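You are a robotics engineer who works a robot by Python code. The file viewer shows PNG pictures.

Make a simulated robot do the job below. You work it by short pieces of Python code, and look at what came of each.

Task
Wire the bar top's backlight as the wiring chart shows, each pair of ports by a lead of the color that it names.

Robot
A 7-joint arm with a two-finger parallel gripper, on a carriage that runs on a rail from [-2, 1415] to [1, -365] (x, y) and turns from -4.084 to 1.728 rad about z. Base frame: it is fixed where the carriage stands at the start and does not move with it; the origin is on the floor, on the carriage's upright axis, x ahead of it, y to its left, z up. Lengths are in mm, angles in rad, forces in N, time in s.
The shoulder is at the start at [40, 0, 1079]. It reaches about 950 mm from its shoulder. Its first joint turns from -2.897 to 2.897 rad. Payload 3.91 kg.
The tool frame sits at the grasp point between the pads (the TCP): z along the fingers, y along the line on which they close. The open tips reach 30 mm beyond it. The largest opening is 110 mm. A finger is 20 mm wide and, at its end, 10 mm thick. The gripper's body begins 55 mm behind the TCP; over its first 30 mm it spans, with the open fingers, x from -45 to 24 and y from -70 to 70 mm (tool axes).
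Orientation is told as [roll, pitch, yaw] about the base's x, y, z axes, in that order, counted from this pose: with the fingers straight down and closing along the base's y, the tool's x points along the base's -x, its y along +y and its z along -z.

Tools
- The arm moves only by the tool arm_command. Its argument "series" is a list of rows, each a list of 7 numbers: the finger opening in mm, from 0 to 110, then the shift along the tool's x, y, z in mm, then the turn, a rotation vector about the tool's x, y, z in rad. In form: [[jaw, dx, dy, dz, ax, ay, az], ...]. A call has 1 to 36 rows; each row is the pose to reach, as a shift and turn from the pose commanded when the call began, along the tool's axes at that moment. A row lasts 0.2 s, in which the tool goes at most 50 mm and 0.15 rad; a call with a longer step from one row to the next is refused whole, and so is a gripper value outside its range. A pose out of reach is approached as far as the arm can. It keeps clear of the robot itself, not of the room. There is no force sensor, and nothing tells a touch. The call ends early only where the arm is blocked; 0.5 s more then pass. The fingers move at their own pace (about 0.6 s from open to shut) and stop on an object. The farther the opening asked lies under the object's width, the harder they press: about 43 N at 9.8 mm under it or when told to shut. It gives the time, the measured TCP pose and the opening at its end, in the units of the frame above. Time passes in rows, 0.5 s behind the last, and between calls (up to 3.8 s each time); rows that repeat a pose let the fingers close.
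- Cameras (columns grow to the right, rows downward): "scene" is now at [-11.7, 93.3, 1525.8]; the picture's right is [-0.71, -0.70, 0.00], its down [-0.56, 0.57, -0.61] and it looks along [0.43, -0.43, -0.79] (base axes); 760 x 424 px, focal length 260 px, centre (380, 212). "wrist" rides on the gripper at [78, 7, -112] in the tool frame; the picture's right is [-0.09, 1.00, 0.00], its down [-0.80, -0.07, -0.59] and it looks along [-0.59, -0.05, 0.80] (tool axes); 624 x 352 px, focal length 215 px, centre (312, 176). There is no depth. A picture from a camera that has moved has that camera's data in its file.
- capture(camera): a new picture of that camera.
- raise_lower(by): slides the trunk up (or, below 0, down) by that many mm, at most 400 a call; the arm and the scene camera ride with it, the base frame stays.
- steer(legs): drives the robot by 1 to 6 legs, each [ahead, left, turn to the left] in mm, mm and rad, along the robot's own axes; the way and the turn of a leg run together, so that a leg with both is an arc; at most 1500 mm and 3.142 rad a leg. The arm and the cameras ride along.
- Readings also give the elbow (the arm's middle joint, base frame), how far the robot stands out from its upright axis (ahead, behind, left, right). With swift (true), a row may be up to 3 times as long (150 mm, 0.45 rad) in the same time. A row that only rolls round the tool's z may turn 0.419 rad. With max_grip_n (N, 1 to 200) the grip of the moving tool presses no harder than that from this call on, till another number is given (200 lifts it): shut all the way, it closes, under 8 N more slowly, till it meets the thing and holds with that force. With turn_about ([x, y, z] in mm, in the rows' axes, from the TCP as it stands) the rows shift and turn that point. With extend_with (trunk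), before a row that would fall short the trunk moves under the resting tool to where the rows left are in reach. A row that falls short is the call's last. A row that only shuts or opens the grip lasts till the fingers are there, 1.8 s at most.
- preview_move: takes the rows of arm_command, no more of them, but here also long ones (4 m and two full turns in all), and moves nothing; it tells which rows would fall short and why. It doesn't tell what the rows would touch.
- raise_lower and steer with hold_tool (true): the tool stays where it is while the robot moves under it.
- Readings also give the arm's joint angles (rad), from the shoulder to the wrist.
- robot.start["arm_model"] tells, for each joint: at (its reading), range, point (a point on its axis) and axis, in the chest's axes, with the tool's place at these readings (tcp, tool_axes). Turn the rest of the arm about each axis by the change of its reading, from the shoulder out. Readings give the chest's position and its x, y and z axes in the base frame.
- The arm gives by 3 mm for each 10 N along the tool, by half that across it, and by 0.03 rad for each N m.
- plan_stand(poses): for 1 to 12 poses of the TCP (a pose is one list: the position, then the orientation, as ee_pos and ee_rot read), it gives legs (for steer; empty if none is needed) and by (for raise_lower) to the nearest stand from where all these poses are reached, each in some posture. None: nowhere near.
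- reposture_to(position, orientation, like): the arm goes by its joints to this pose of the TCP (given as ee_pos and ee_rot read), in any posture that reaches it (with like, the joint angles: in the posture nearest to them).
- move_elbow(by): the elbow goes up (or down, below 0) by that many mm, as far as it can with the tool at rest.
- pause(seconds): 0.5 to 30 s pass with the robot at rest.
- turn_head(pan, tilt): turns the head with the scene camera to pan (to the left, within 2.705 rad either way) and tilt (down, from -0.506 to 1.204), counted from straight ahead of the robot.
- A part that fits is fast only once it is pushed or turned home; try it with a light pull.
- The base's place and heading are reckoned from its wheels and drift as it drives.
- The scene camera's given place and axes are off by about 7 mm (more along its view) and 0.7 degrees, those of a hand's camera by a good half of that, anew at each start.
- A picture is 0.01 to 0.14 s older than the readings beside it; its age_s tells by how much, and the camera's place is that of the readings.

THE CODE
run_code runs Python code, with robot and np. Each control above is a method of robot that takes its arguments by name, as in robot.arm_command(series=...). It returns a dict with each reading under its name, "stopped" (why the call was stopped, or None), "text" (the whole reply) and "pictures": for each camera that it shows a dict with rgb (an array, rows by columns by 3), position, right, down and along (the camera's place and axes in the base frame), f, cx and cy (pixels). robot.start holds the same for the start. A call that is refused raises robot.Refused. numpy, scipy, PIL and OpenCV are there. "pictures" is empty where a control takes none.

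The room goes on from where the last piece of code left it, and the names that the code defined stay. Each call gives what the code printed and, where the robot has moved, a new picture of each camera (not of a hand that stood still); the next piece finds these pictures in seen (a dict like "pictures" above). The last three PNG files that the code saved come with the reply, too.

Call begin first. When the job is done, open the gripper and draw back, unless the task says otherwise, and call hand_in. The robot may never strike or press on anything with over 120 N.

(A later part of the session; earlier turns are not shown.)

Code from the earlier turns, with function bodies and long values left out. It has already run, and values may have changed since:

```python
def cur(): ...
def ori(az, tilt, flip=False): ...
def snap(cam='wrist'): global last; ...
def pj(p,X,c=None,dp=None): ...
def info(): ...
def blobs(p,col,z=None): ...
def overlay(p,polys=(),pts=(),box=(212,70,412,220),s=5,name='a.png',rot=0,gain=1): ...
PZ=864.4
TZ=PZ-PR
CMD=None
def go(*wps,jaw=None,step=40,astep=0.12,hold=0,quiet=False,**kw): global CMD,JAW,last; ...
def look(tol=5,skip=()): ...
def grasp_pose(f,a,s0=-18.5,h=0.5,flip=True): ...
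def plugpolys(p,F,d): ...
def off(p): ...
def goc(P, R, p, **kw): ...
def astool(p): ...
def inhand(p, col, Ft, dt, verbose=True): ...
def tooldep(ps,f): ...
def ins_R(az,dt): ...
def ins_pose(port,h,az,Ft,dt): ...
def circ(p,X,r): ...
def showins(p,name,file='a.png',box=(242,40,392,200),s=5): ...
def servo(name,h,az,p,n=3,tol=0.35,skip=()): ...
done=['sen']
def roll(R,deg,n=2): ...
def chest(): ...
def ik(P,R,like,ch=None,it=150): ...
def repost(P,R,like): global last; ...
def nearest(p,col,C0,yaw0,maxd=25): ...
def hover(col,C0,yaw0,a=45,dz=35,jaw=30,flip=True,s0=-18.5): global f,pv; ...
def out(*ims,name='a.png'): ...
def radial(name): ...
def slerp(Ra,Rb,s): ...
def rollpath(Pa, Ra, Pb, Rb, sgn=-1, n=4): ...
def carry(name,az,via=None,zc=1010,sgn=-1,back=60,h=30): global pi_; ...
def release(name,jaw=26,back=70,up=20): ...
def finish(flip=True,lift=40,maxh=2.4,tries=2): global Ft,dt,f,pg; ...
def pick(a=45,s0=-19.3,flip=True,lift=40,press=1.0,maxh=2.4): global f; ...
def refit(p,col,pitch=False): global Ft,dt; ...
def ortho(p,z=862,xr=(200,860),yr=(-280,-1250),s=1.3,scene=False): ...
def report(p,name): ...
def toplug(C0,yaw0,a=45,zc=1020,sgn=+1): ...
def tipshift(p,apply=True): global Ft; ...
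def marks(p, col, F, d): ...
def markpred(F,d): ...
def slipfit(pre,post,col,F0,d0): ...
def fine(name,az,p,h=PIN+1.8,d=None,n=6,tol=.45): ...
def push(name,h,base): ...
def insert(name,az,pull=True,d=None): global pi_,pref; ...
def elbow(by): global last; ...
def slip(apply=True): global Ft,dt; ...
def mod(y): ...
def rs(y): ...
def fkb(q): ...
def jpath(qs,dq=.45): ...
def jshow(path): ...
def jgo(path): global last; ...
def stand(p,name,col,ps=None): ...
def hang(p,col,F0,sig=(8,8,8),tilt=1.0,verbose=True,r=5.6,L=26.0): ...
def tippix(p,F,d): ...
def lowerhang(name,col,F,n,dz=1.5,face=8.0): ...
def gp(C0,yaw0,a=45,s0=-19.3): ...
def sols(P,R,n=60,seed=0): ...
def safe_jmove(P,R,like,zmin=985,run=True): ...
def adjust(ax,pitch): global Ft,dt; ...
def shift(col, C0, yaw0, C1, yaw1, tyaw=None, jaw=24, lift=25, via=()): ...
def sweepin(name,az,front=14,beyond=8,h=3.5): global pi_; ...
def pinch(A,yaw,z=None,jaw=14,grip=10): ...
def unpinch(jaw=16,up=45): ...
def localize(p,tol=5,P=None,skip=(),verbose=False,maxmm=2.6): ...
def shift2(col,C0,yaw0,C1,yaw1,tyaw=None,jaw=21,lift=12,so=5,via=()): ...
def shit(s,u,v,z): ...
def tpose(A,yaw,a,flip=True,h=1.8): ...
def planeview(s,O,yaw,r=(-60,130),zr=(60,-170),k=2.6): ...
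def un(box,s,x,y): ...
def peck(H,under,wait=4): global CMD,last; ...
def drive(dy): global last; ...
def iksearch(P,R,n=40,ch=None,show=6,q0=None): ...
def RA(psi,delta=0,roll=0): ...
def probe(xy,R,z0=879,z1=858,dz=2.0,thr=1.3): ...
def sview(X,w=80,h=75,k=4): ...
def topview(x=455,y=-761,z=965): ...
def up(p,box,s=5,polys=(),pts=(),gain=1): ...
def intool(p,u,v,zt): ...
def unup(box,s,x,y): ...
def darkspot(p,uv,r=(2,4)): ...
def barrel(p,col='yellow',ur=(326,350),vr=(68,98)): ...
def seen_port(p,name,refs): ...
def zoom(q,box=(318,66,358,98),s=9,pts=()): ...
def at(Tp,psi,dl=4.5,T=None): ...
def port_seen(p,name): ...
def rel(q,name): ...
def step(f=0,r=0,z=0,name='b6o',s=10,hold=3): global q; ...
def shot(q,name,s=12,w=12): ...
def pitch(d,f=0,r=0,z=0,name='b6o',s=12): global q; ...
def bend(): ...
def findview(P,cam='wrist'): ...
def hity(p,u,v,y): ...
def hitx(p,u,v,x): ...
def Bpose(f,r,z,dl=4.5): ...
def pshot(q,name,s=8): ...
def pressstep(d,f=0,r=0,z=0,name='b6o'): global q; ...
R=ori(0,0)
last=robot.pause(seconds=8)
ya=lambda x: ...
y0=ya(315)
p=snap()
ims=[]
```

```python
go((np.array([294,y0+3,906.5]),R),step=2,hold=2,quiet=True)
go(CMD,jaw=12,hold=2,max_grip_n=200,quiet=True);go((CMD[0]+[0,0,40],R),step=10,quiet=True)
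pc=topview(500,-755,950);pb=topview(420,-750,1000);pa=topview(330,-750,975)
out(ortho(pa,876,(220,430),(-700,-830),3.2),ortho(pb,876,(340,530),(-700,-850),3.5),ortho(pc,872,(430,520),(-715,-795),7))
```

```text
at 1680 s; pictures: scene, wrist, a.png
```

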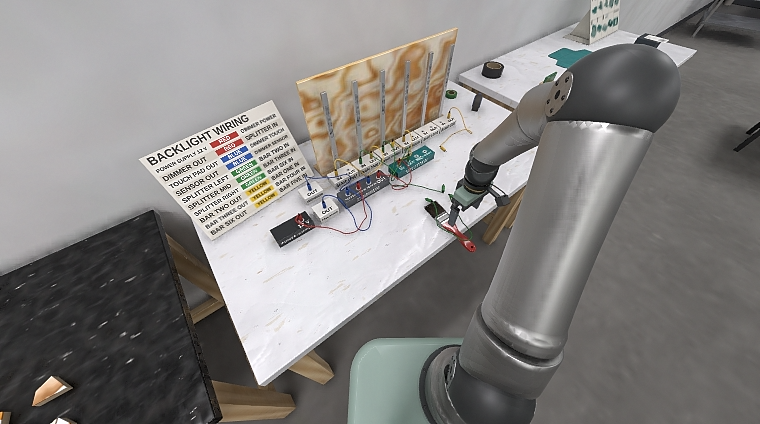

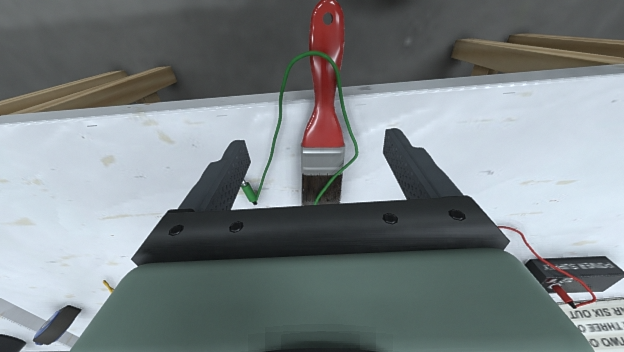

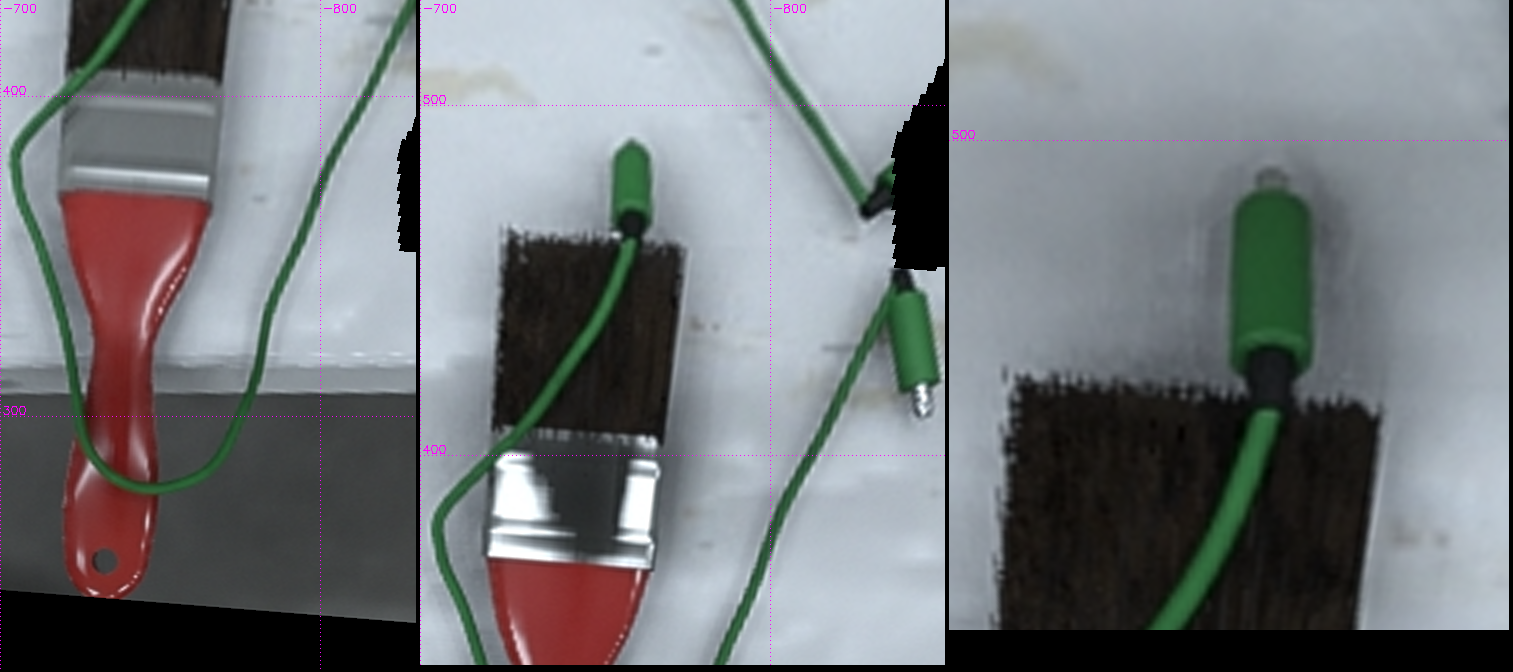

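```python
Rp=ori(8,0);T=np.array([299,-725.5,874.5+30])
go((T+[0,0,30],Rp),jaw=16,step=20,hold=1,quiet=True);o=CMD[0]-cur()[0];go((T+o,Rp),step=6,hold=1,quiet=True);p1=snap()
go(CMD,jaw=0,hold=3,max_grip_n=15);ims=[overlay(p1,[],[],(272,60,352,210),3,None,180)]
go((CMD[0]+[0,0,3.5],Rp),(np.array([292,-733,908.]),ori(0,0)),(np.array([282,-733,908.]),ori(-6,0)),step=2.5,astep=.04,hold=3,quiet=True)
ims.append(sview([430,-750,875],40,36,6));out(*ims)
```

```text
pos [297.9, -725.6, 903.8] err [0.  1.4 0.5] [-0.003  0.004  0.   ] gap 2.6 q [ 0.37  0.64  0.15  2.12 -0.24  0.39 -0.82]
at 1688 s; pictures: scene, wrist, a.png
```

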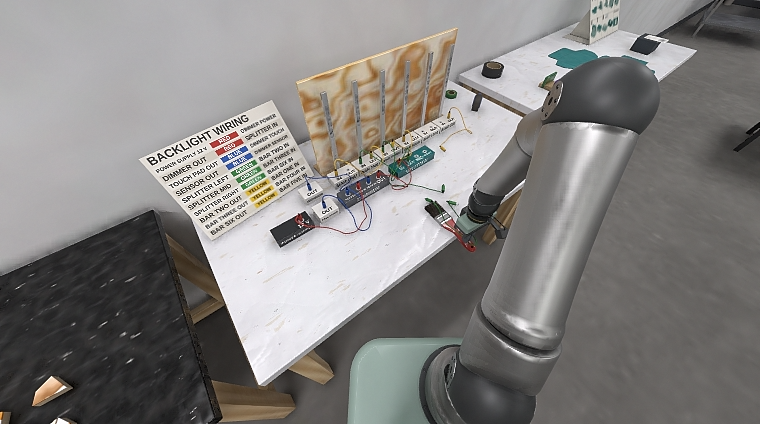

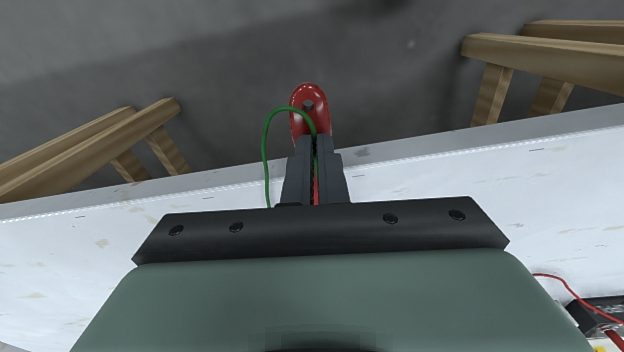

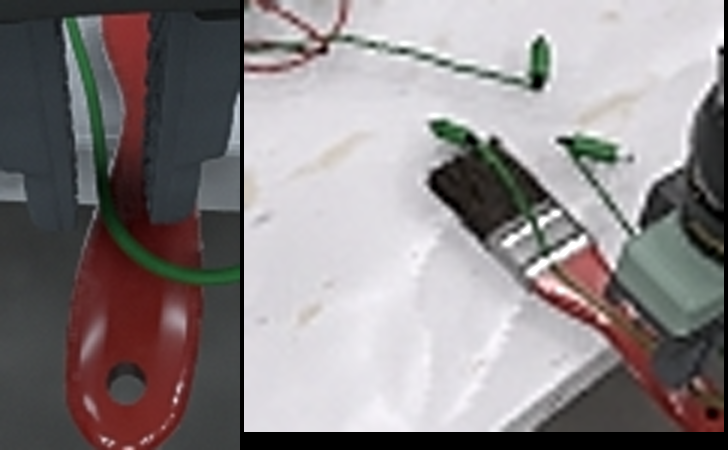

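```python
import inspect
info()
```

```text
q [0.368, 0.621, 0.103, 2.138, -0.162, 0.389, -0.682] elbow [166.3, -604.6, 1431.0] chest [0.2, -369.1, 1145.6]
at 1688 s; pictures: none, as the robot has not moved
```

```python
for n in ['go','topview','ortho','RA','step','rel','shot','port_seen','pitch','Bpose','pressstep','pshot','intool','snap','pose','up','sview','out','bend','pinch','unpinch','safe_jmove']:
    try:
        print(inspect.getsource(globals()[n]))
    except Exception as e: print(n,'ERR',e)
p=snap(); out(p['rgb'])
```

```text
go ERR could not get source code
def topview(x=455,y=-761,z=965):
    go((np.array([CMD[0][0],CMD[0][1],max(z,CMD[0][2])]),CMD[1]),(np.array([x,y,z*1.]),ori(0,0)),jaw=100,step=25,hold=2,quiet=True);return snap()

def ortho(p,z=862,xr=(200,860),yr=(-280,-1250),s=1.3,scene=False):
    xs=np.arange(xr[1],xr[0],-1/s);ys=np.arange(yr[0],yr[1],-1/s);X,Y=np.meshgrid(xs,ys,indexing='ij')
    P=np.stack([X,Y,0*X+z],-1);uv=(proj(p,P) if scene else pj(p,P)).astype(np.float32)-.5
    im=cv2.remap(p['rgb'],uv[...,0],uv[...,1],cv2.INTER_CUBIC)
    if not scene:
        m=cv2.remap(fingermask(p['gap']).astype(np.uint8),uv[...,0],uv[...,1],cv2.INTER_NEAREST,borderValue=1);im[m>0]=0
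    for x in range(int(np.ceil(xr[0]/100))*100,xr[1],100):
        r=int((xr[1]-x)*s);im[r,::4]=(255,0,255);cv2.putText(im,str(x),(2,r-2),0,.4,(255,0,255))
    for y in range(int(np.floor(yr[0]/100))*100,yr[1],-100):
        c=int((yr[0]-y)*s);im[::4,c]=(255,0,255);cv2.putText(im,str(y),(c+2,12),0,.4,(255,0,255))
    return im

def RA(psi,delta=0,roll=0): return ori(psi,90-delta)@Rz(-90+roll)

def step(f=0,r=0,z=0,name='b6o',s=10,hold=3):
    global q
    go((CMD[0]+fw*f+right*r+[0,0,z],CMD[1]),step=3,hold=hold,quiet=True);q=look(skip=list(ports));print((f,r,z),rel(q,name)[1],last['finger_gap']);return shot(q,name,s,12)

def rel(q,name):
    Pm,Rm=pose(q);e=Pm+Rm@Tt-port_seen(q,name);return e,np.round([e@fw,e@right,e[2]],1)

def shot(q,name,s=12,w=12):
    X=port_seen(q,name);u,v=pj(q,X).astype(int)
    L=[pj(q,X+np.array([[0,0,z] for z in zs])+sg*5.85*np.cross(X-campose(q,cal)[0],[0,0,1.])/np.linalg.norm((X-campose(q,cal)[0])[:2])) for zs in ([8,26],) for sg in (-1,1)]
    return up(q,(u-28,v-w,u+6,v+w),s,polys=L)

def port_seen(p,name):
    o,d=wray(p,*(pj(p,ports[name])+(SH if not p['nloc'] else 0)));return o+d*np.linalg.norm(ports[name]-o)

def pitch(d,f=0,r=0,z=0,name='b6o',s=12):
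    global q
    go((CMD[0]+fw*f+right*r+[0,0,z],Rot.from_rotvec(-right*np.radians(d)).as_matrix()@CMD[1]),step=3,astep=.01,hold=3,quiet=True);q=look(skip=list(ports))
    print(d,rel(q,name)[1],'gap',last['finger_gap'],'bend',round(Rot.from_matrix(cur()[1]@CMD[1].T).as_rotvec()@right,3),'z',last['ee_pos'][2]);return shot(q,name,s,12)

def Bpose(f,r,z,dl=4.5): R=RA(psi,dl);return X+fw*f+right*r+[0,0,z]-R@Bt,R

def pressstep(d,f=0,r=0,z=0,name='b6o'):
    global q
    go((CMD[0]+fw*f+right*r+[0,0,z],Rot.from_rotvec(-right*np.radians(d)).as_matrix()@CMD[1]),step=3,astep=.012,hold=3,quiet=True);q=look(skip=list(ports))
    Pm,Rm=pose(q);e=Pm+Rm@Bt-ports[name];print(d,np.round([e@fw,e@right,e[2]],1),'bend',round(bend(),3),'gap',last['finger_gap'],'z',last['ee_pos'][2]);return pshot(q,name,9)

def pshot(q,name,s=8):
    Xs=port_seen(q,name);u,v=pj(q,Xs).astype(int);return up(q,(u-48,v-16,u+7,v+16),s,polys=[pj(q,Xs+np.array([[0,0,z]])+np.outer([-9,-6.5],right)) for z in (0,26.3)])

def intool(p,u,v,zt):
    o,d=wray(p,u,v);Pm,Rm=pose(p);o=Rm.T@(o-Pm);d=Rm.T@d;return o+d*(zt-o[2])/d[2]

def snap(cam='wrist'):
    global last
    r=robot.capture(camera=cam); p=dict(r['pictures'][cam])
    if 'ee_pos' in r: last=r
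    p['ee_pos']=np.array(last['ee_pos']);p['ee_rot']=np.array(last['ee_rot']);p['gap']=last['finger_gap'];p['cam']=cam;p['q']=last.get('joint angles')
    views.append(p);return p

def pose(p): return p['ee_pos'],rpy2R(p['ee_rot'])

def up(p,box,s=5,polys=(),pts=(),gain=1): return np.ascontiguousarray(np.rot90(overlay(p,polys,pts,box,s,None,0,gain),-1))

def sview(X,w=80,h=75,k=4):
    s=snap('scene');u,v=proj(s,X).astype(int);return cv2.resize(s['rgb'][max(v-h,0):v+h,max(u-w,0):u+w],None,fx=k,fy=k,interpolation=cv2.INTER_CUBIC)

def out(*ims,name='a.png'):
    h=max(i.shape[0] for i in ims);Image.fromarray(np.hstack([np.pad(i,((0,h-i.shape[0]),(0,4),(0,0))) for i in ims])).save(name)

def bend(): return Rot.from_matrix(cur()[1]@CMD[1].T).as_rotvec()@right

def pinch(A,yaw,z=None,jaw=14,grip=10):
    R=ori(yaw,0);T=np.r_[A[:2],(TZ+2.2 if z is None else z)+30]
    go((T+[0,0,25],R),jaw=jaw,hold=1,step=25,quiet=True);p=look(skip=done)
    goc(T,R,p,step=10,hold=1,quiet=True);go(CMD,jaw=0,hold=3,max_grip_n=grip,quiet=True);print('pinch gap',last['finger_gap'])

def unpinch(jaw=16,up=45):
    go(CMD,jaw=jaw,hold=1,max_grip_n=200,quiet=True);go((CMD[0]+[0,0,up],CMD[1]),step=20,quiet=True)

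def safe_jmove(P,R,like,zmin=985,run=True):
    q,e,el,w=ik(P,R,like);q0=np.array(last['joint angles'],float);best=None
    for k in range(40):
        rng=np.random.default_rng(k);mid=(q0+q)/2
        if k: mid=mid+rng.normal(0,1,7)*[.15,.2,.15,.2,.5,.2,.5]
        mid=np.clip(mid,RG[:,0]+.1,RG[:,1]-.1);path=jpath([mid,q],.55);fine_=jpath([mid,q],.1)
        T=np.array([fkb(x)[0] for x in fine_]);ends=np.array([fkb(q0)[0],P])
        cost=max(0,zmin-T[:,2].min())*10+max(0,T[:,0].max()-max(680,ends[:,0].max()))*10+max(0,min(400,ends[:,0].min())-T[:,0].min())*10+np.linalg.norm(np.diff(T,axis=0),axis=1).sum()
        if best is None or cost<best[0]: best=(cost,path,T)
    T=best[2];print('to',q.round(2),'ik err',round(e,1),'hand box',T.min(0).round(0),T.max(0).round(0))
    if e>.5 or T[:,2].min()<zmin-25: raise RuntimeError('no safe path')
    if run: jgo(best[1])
at 1688 s; pictures: a.png
```

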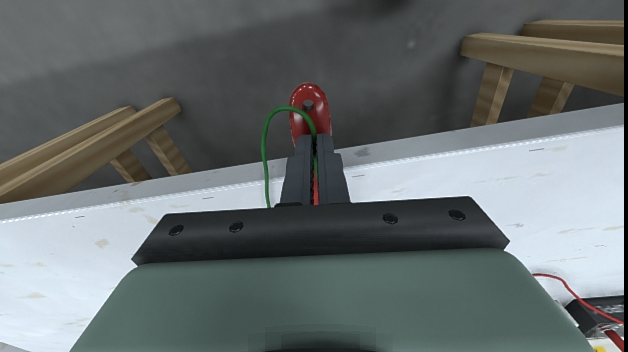

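```python
s=snap('scene');print(CMD[0],last['finger_gap'])
out(sview(np.array([400,-760,866.]),90,70,6))
```

```text
[ 282. -733.  908.] 2.6
at 1688 s; pictures: a.png
```

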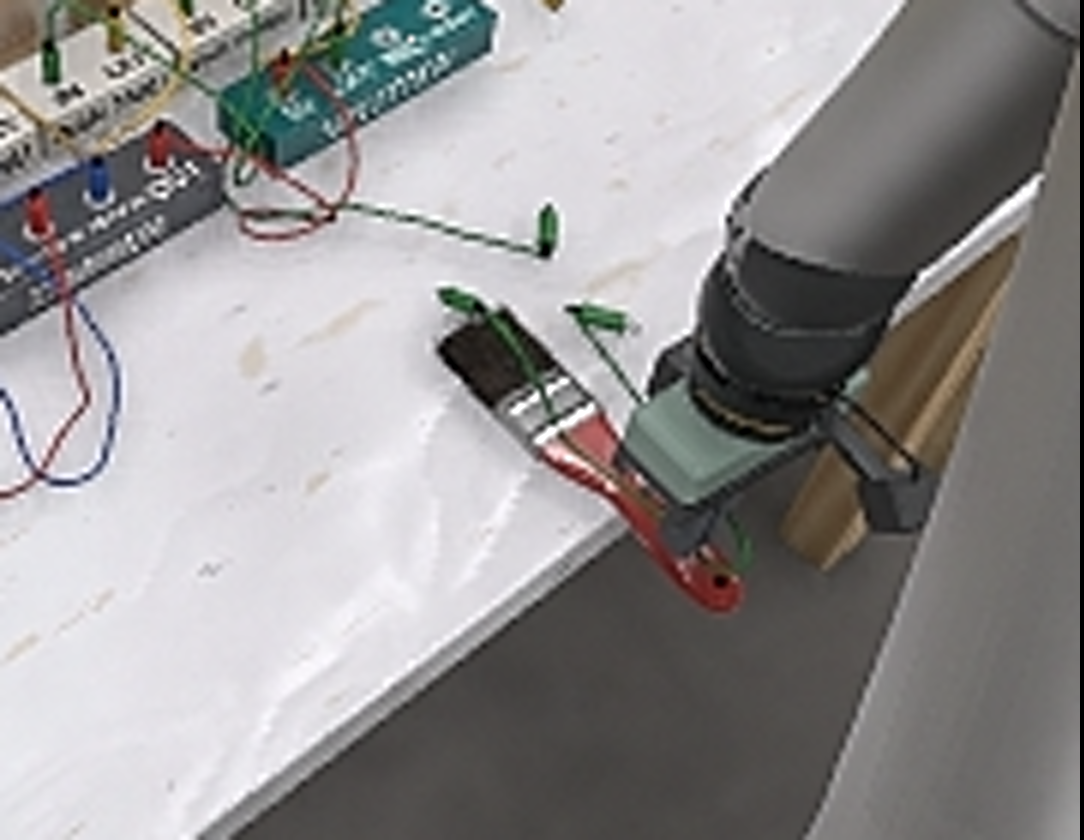

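```python
a=sview(np.array([420,-755,866.]),45,35,8)
go((CMD[0]+[-4,0.3,0],CMD[1]),step=2,hold=2,quiet=True)
b=sview(np.array([420,-755,866.]),45,35,8);out(a,b);print(last['finger_gap'])
```

```text
2.6
at 1689 s; pictures: scene, wrist, a.png
```

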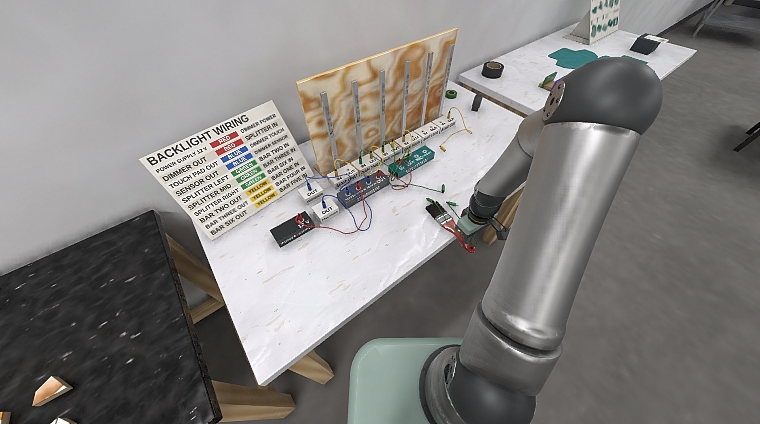

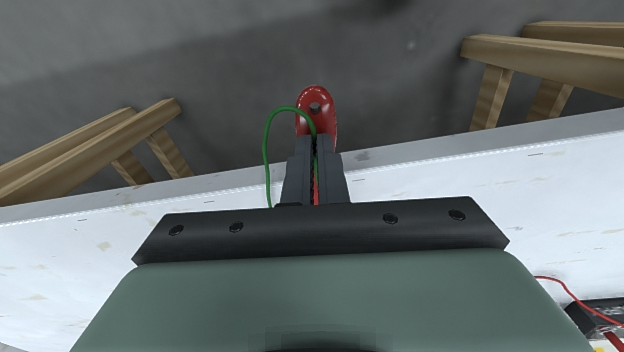

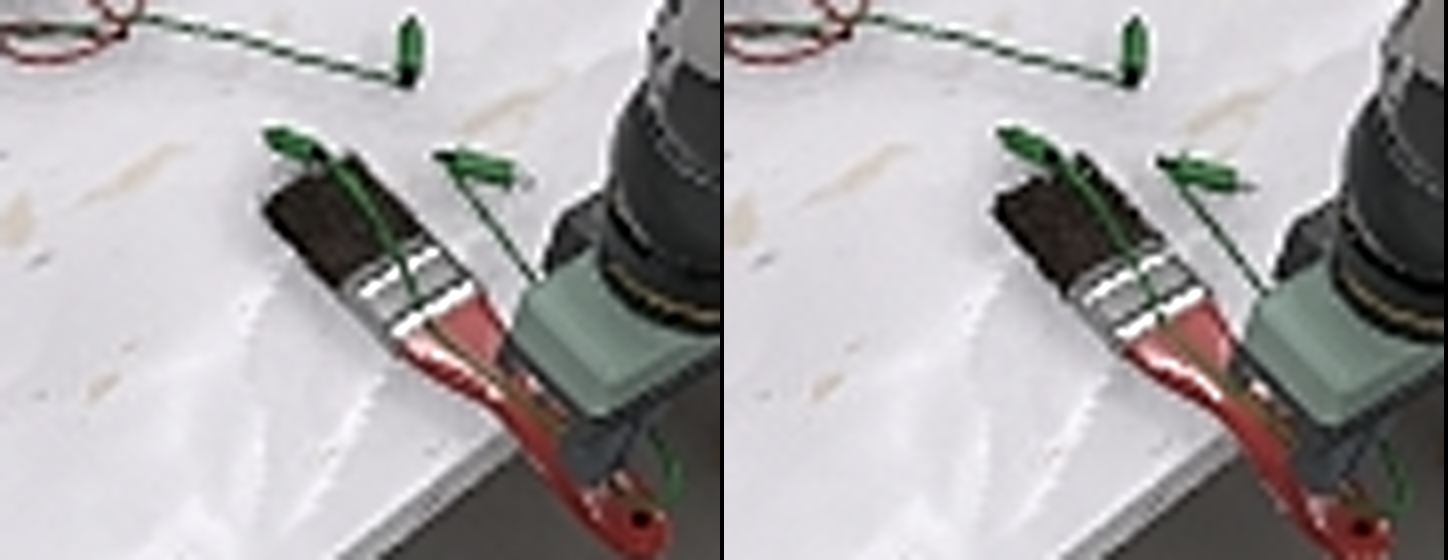

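```python
for i in range(4): robot.pause(seconds=30)
a=sview(np.array([400,-755,866.]),50,40,7)
go(CMD,jaw=12,hold=2,max_grip_n=200,quiet=True)
b=sview(np.array([400,-755,866.]),50,40,7);out(a,b,name='b.png')
go((CMD[0]+[0,0,40],CMD[1]),step=10,quiet=True)
p=topview(455,-761,975)
out(ortho(p,z=868,xr=(220,520),yr=(-660,-900),s=3.5))
```

```text
at 1815 s; pictures: scene, wrist, b.png, a.png
```

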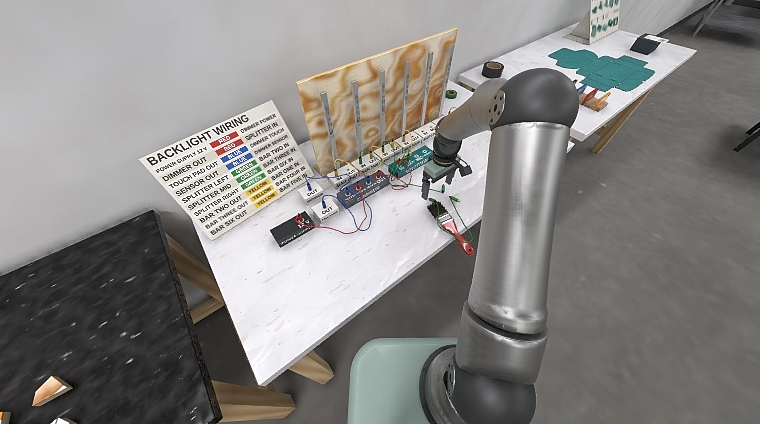

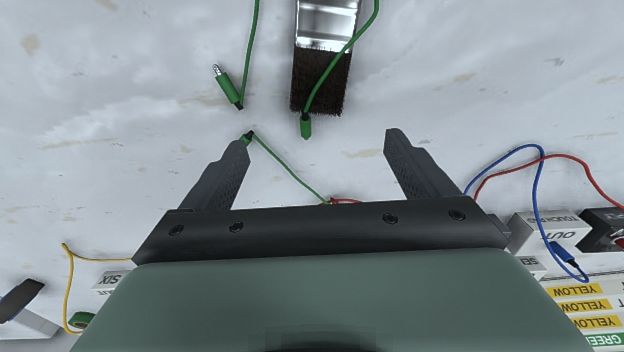

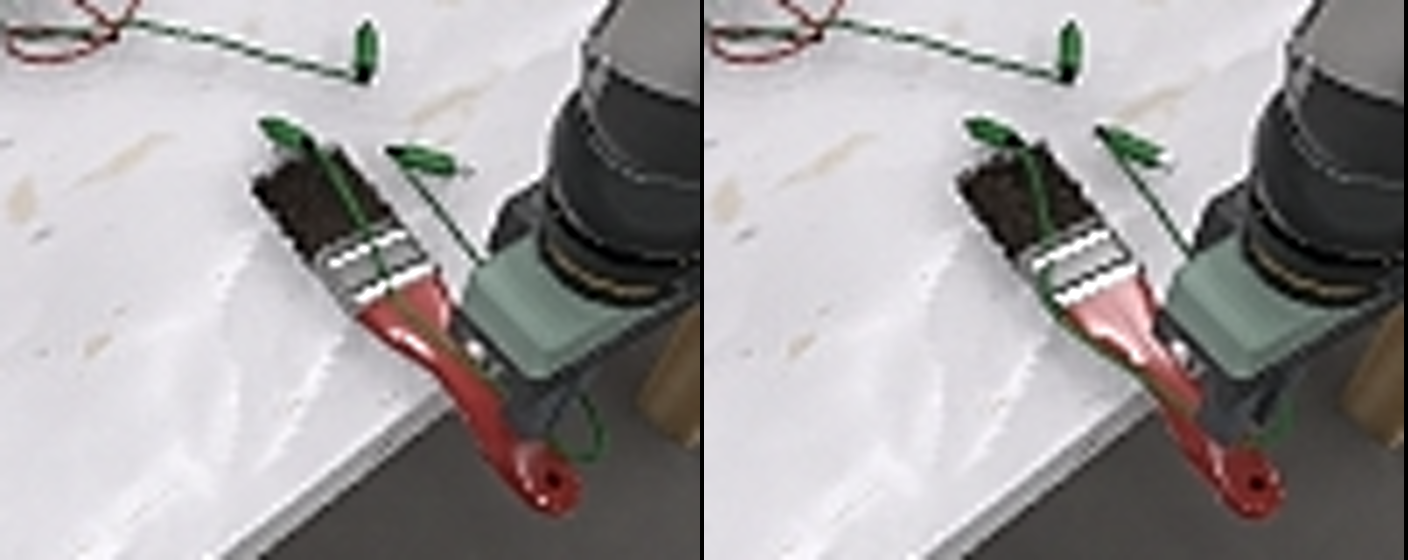

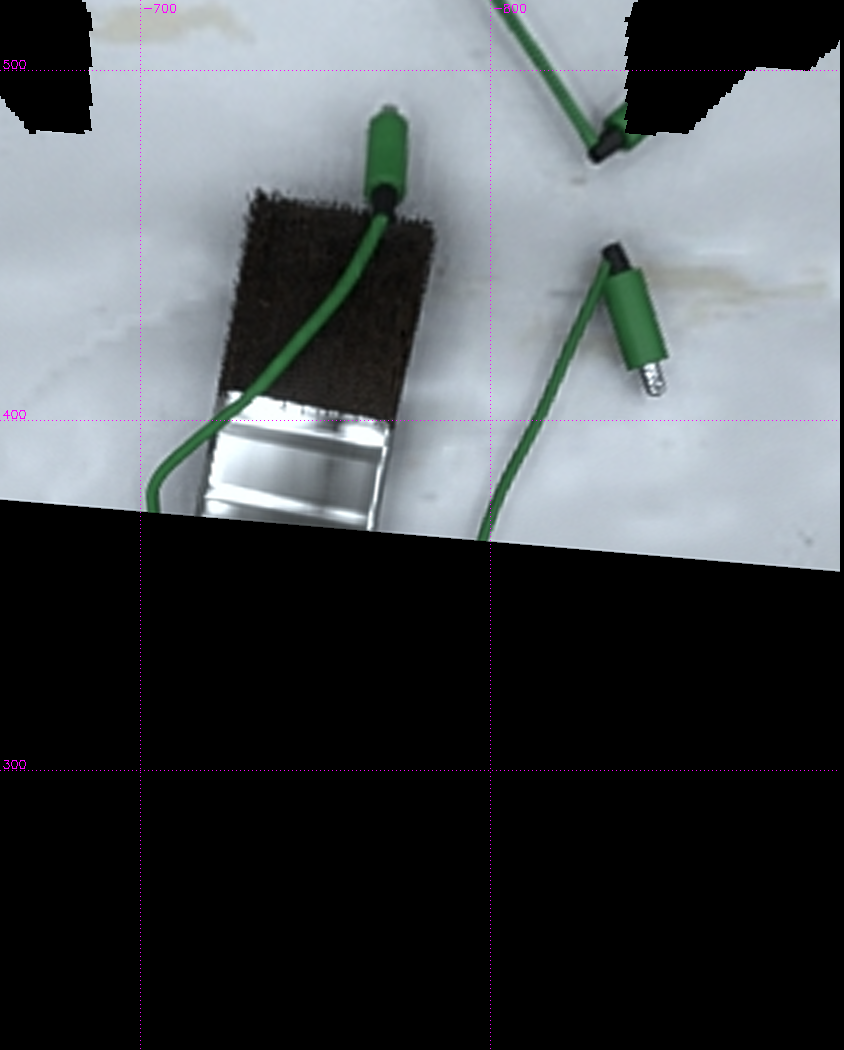

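```python
p=topview(375,-761,1010)
out(ortho(p,z=868,xr=(220,520),yr=(-660,-900),s=3.5))
```

```text
at 1819 s; pictures: scene, wrist, a.png
```

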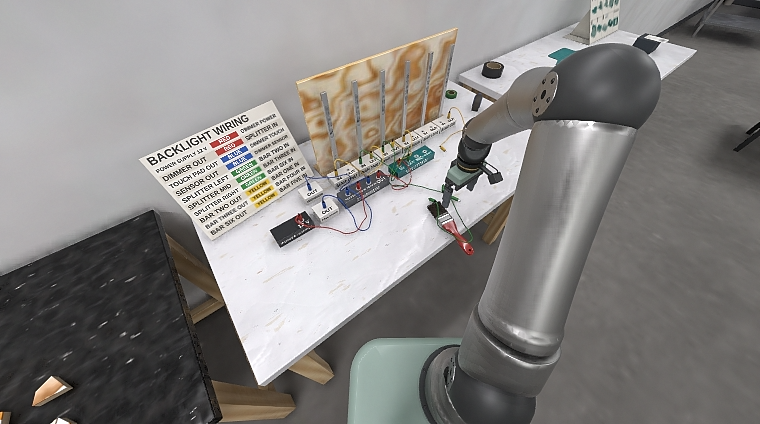

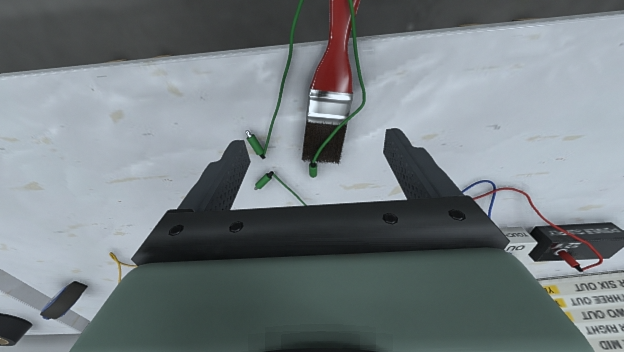

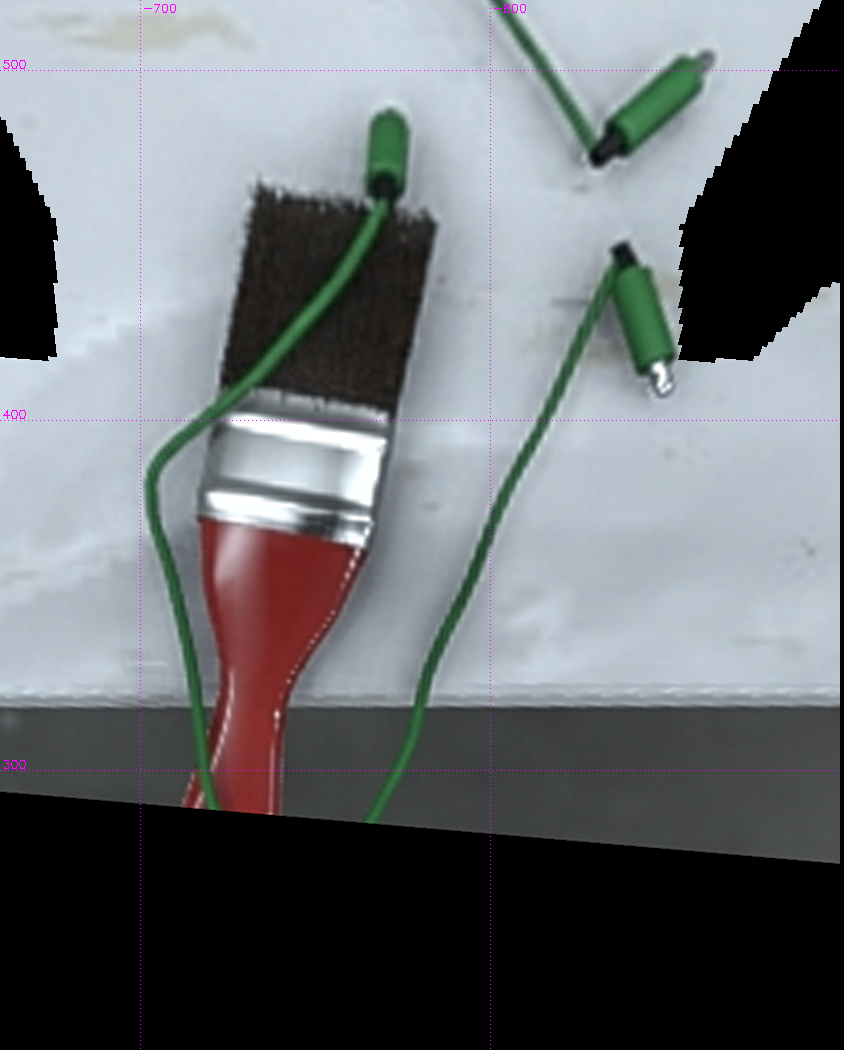

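```python
C0=np.array([476.,-770.5])
go((np.r_[C0,985],ori(-2,0)),(np.r_[C0,945],ori(-2,0)),jaw=26,hold=1,step=30,quiet=True)
p=look(skip=done);print(blobs(p,'green',PZ+2))
T=np.r_[C0+[4,0],TZ+3.5+30]
out(overlay(p,[],[pj(p,np.r_[C0,PZ+2])],(252,50,372,170),5,None,180))
```

```text
[(array([ 415. , -738.7]), -42.5, array([ 5., 24.]), (345, 37)), (array([ 429.6, -842.9]), 20.3, array([12., 28.]), (218, 75)), (array([ 430.4, -752.2]), -45.1, array([5., 9.]), (328, 62)), (array([ 475.5, -770.8]), -6.3, array([10., 21.]), (312, 119)), (array([ 491. , -847.3]), -48.9, array([10., 28.]), (236, 142))]
at 1821 s; pictures: scene, wrist, a.png
```

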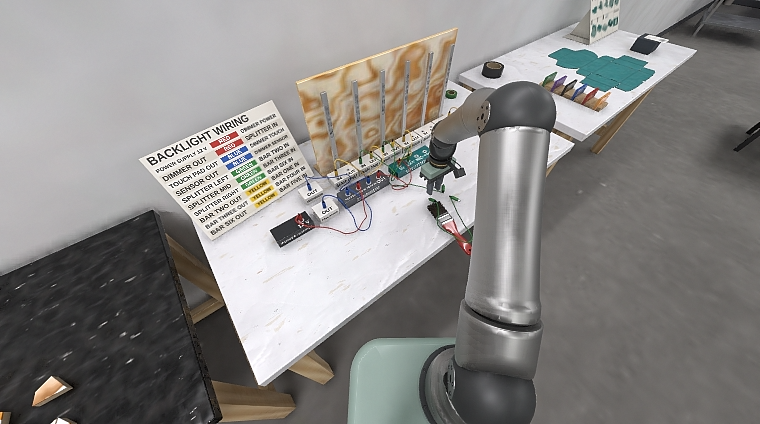

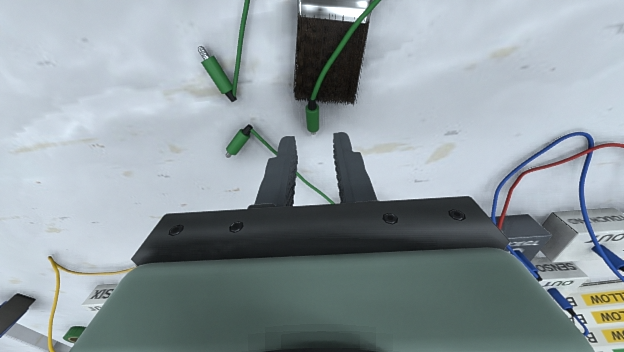

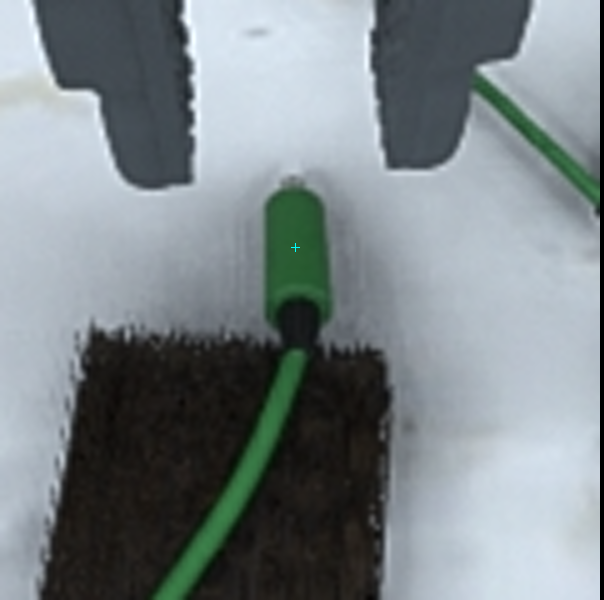

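```python
R=ori(-4,0)
goc(T,R,p,step=12,hold=1,quiet=True);go(CMD,jaw=0,hold=3,max_grip_n=15,quiet=True);print('gap',last['finger_gap'])
o=CMD[0]-T
T1=np.array([470,-645,T[2]+1.5])+o;R1=ori(10,0)
go((CMD[0]+[0,0,25],CMD[1]),(T1+[0,0,25],R1),(T1,R1),step=15,hold=1,quiet=True)
go(CMD,jaw=24,hold=1,max_grip_n=200,quiet=True);go((CMD[0]+[0,0,60],CMD[1]),step=25,hold=1,quiet=True)
p=topview(350,-740,1010)
out(ortho(p,z=866,xr=(220,520),yr=(-600,-900),s=3))
```

```text
gap 11.3
at 1832 s; pictures: scene, wrist, a.png
```

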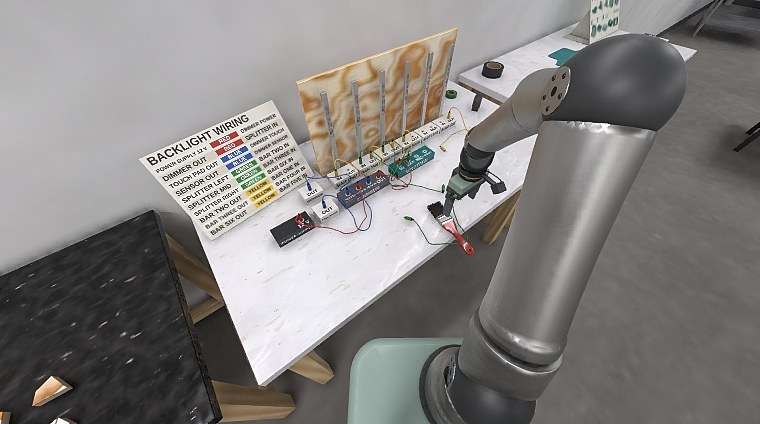

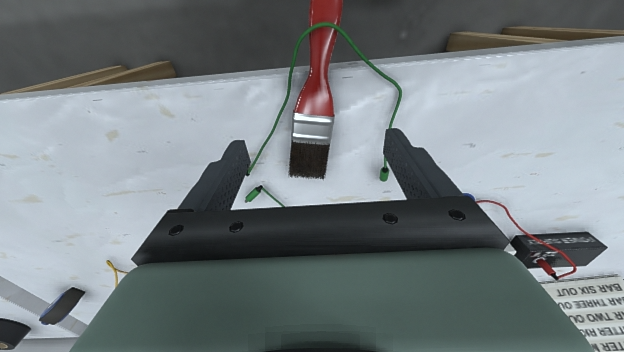

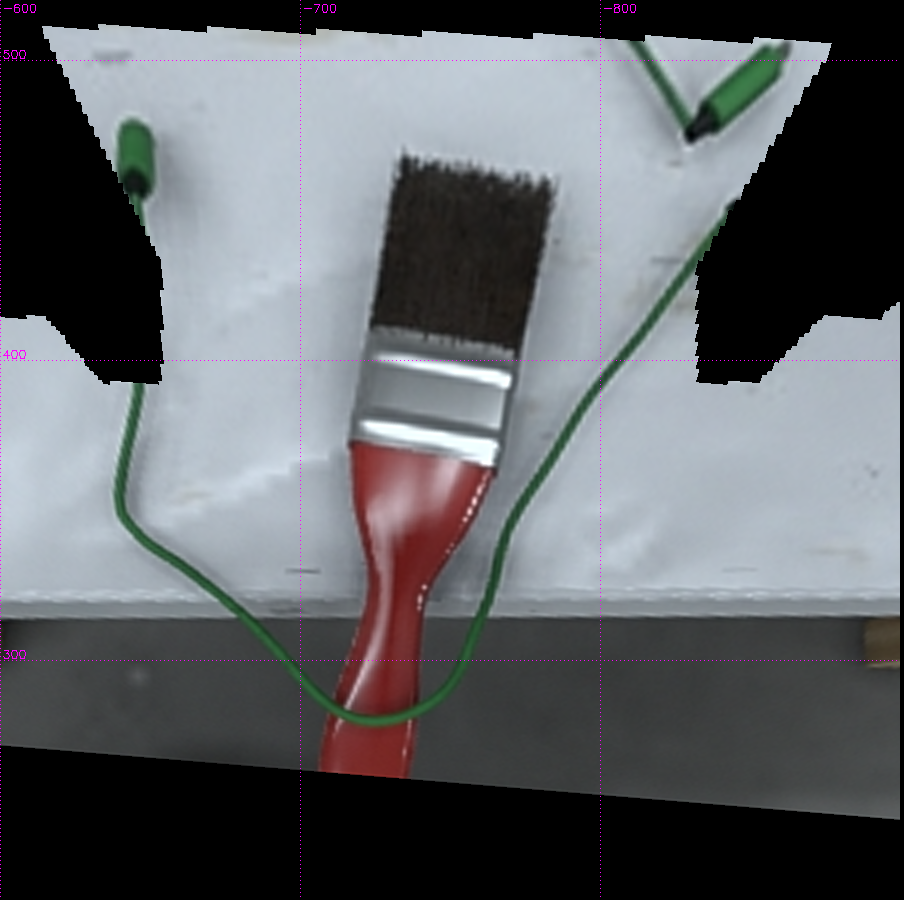

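```python
A=np.array([404,-806.]);
go((np.r_[A,985],ori(-38,0)),(np.r_[A,935],ori(-38,0)),jaw=16,hold=1,step=30,quiet=True)
p=look(skip=done)
out(ortho(p,z=862.5,xr=(330,480),yr=(-740,-880),s=5))
```

```text
at 1834 s; pictures: scene, wrist, a.png
```

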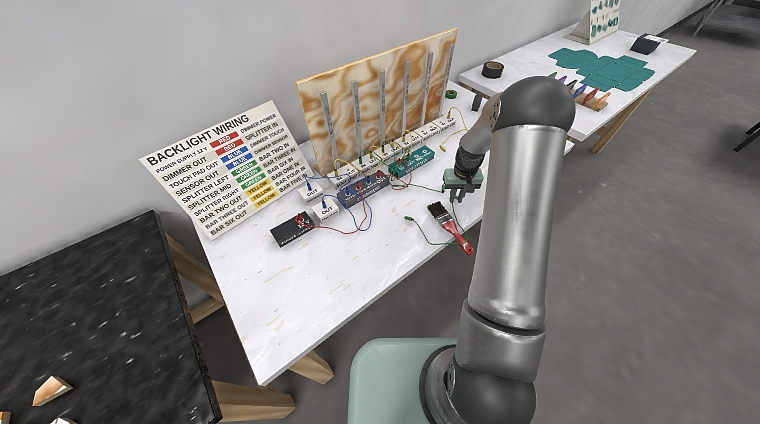

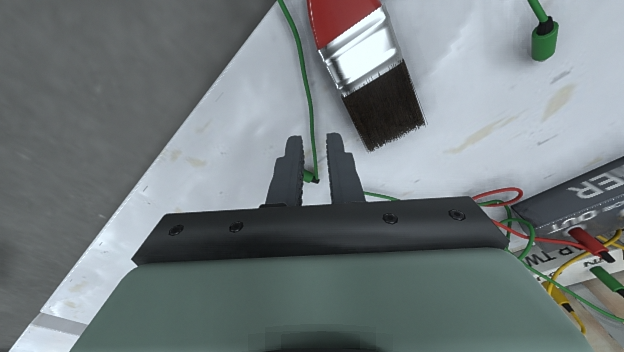

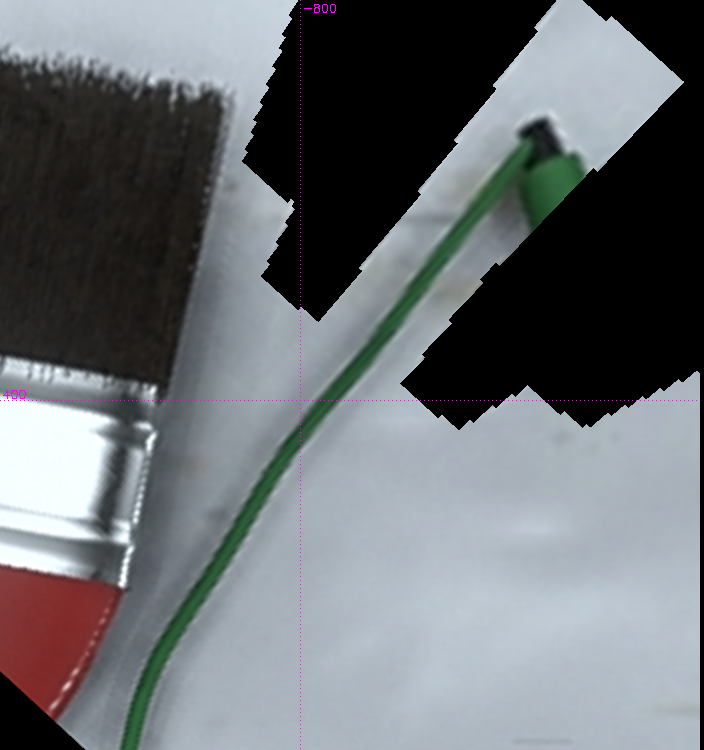

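```python
pinch([404,-808],-39,jaw=14,grip=15)
o=CMD[0]-np.array([404,-808,TZ+32.2]);print(o)
go((CMD[0]+[0,0,65],CMD[1]),step=12,hold=1,quiet=True)
a=sview(np.array([400,-770,880.]),50,40,7)
go((np.array([412,-752,955.]),ori(-13,0)),step=10,hold=2,quiet=True)
b=sview(np.array([400,-770,880.]),50,40,7);out(a,b)
```

```text
pinch gap 3.3
[ 0.93522563 -1.33506074 -0.18617763]
at 1841 s; pictures: scene, wrist, a.png
```

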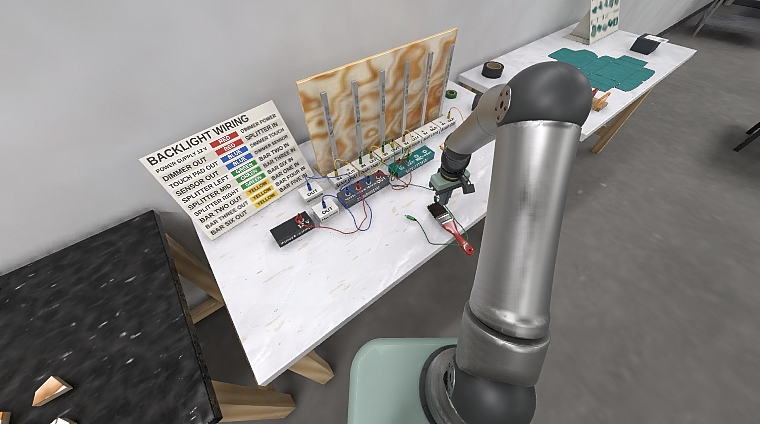

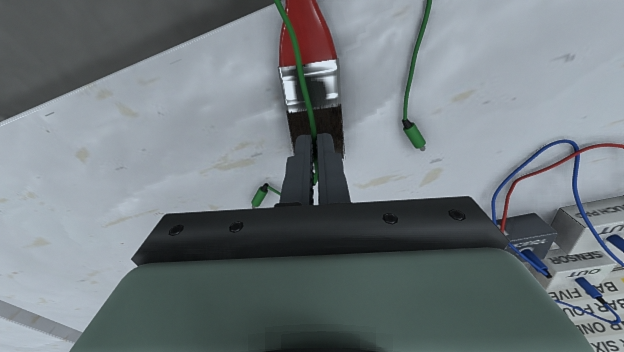

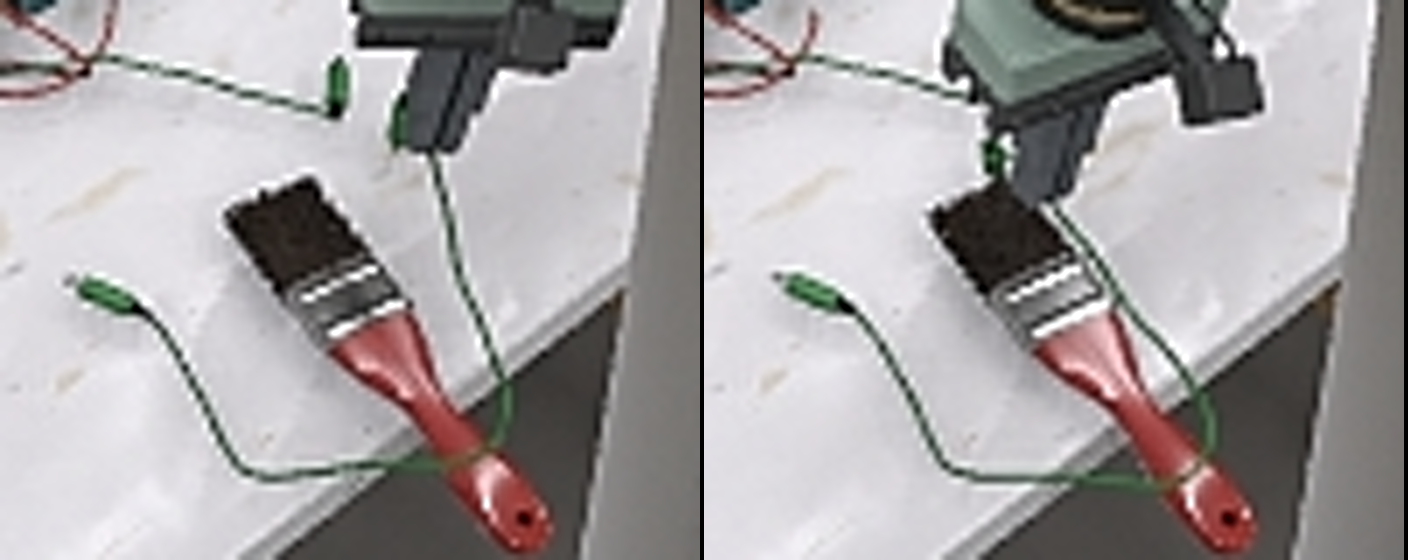

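```python
Rr=ori(-16,0)
go((np.array([436,-752,955.]),Rr),(np.array([436,-752,940.]),Rr),(np.array([426,-750,932.]),Rr),(np.array([412,-748,918.]),Rr),(np.array([407,-747,909.]),Rr),step=6,hold=2,quiet=True)
b=sview(np.array([400,-750,880.]),50,40,7);out(b)
```

```text
at 1845 s; pictures: scene, wrist, a.png
```

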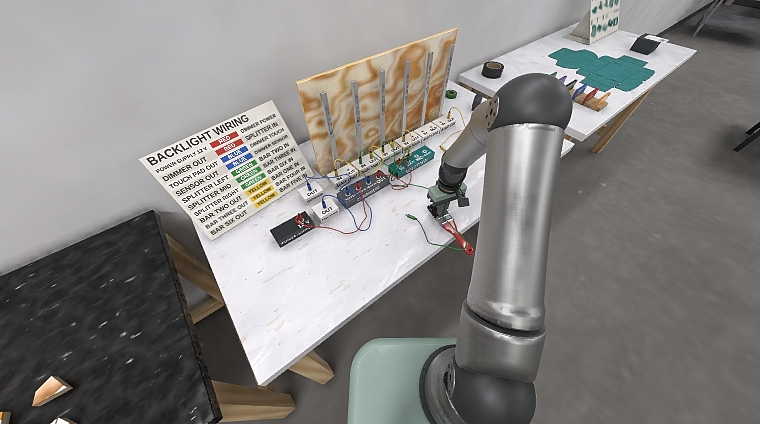

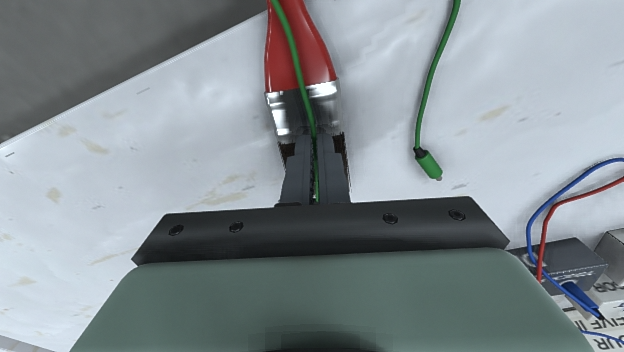

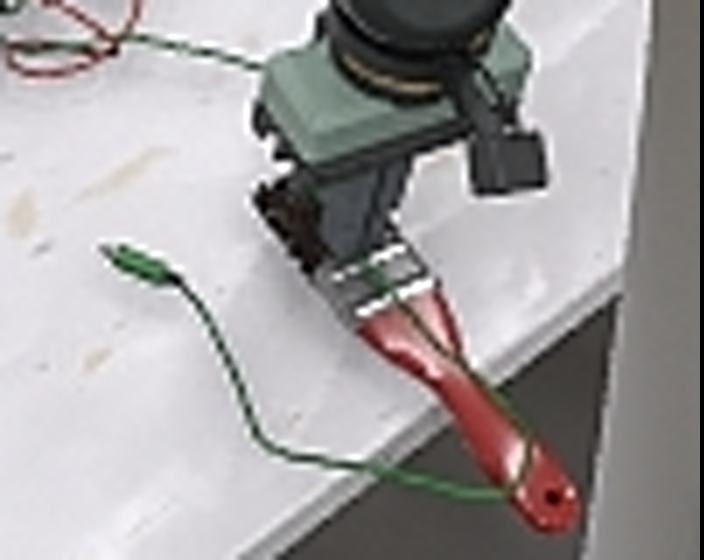

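```python
go(CMD,jaw=12,hold=2,max_grip_n=200,quiet=True)
go((CMD[0]+[0,0,40],CMD[1]),step=10,quiet=True)
p=topview(470,-755,950);p=look(skip=done);a=ortho(p,z=870,xr=(420,520),yr=(-700,-820),s=6)
p2=topview(340,-740,1010);p2=look(skip=done)
out(ortho(p2,z=872,xr=(220,520),yr=(-620,-850),s=3),a)
```

```text
at 1851 s; pictures: scene, wrist, a.png
```

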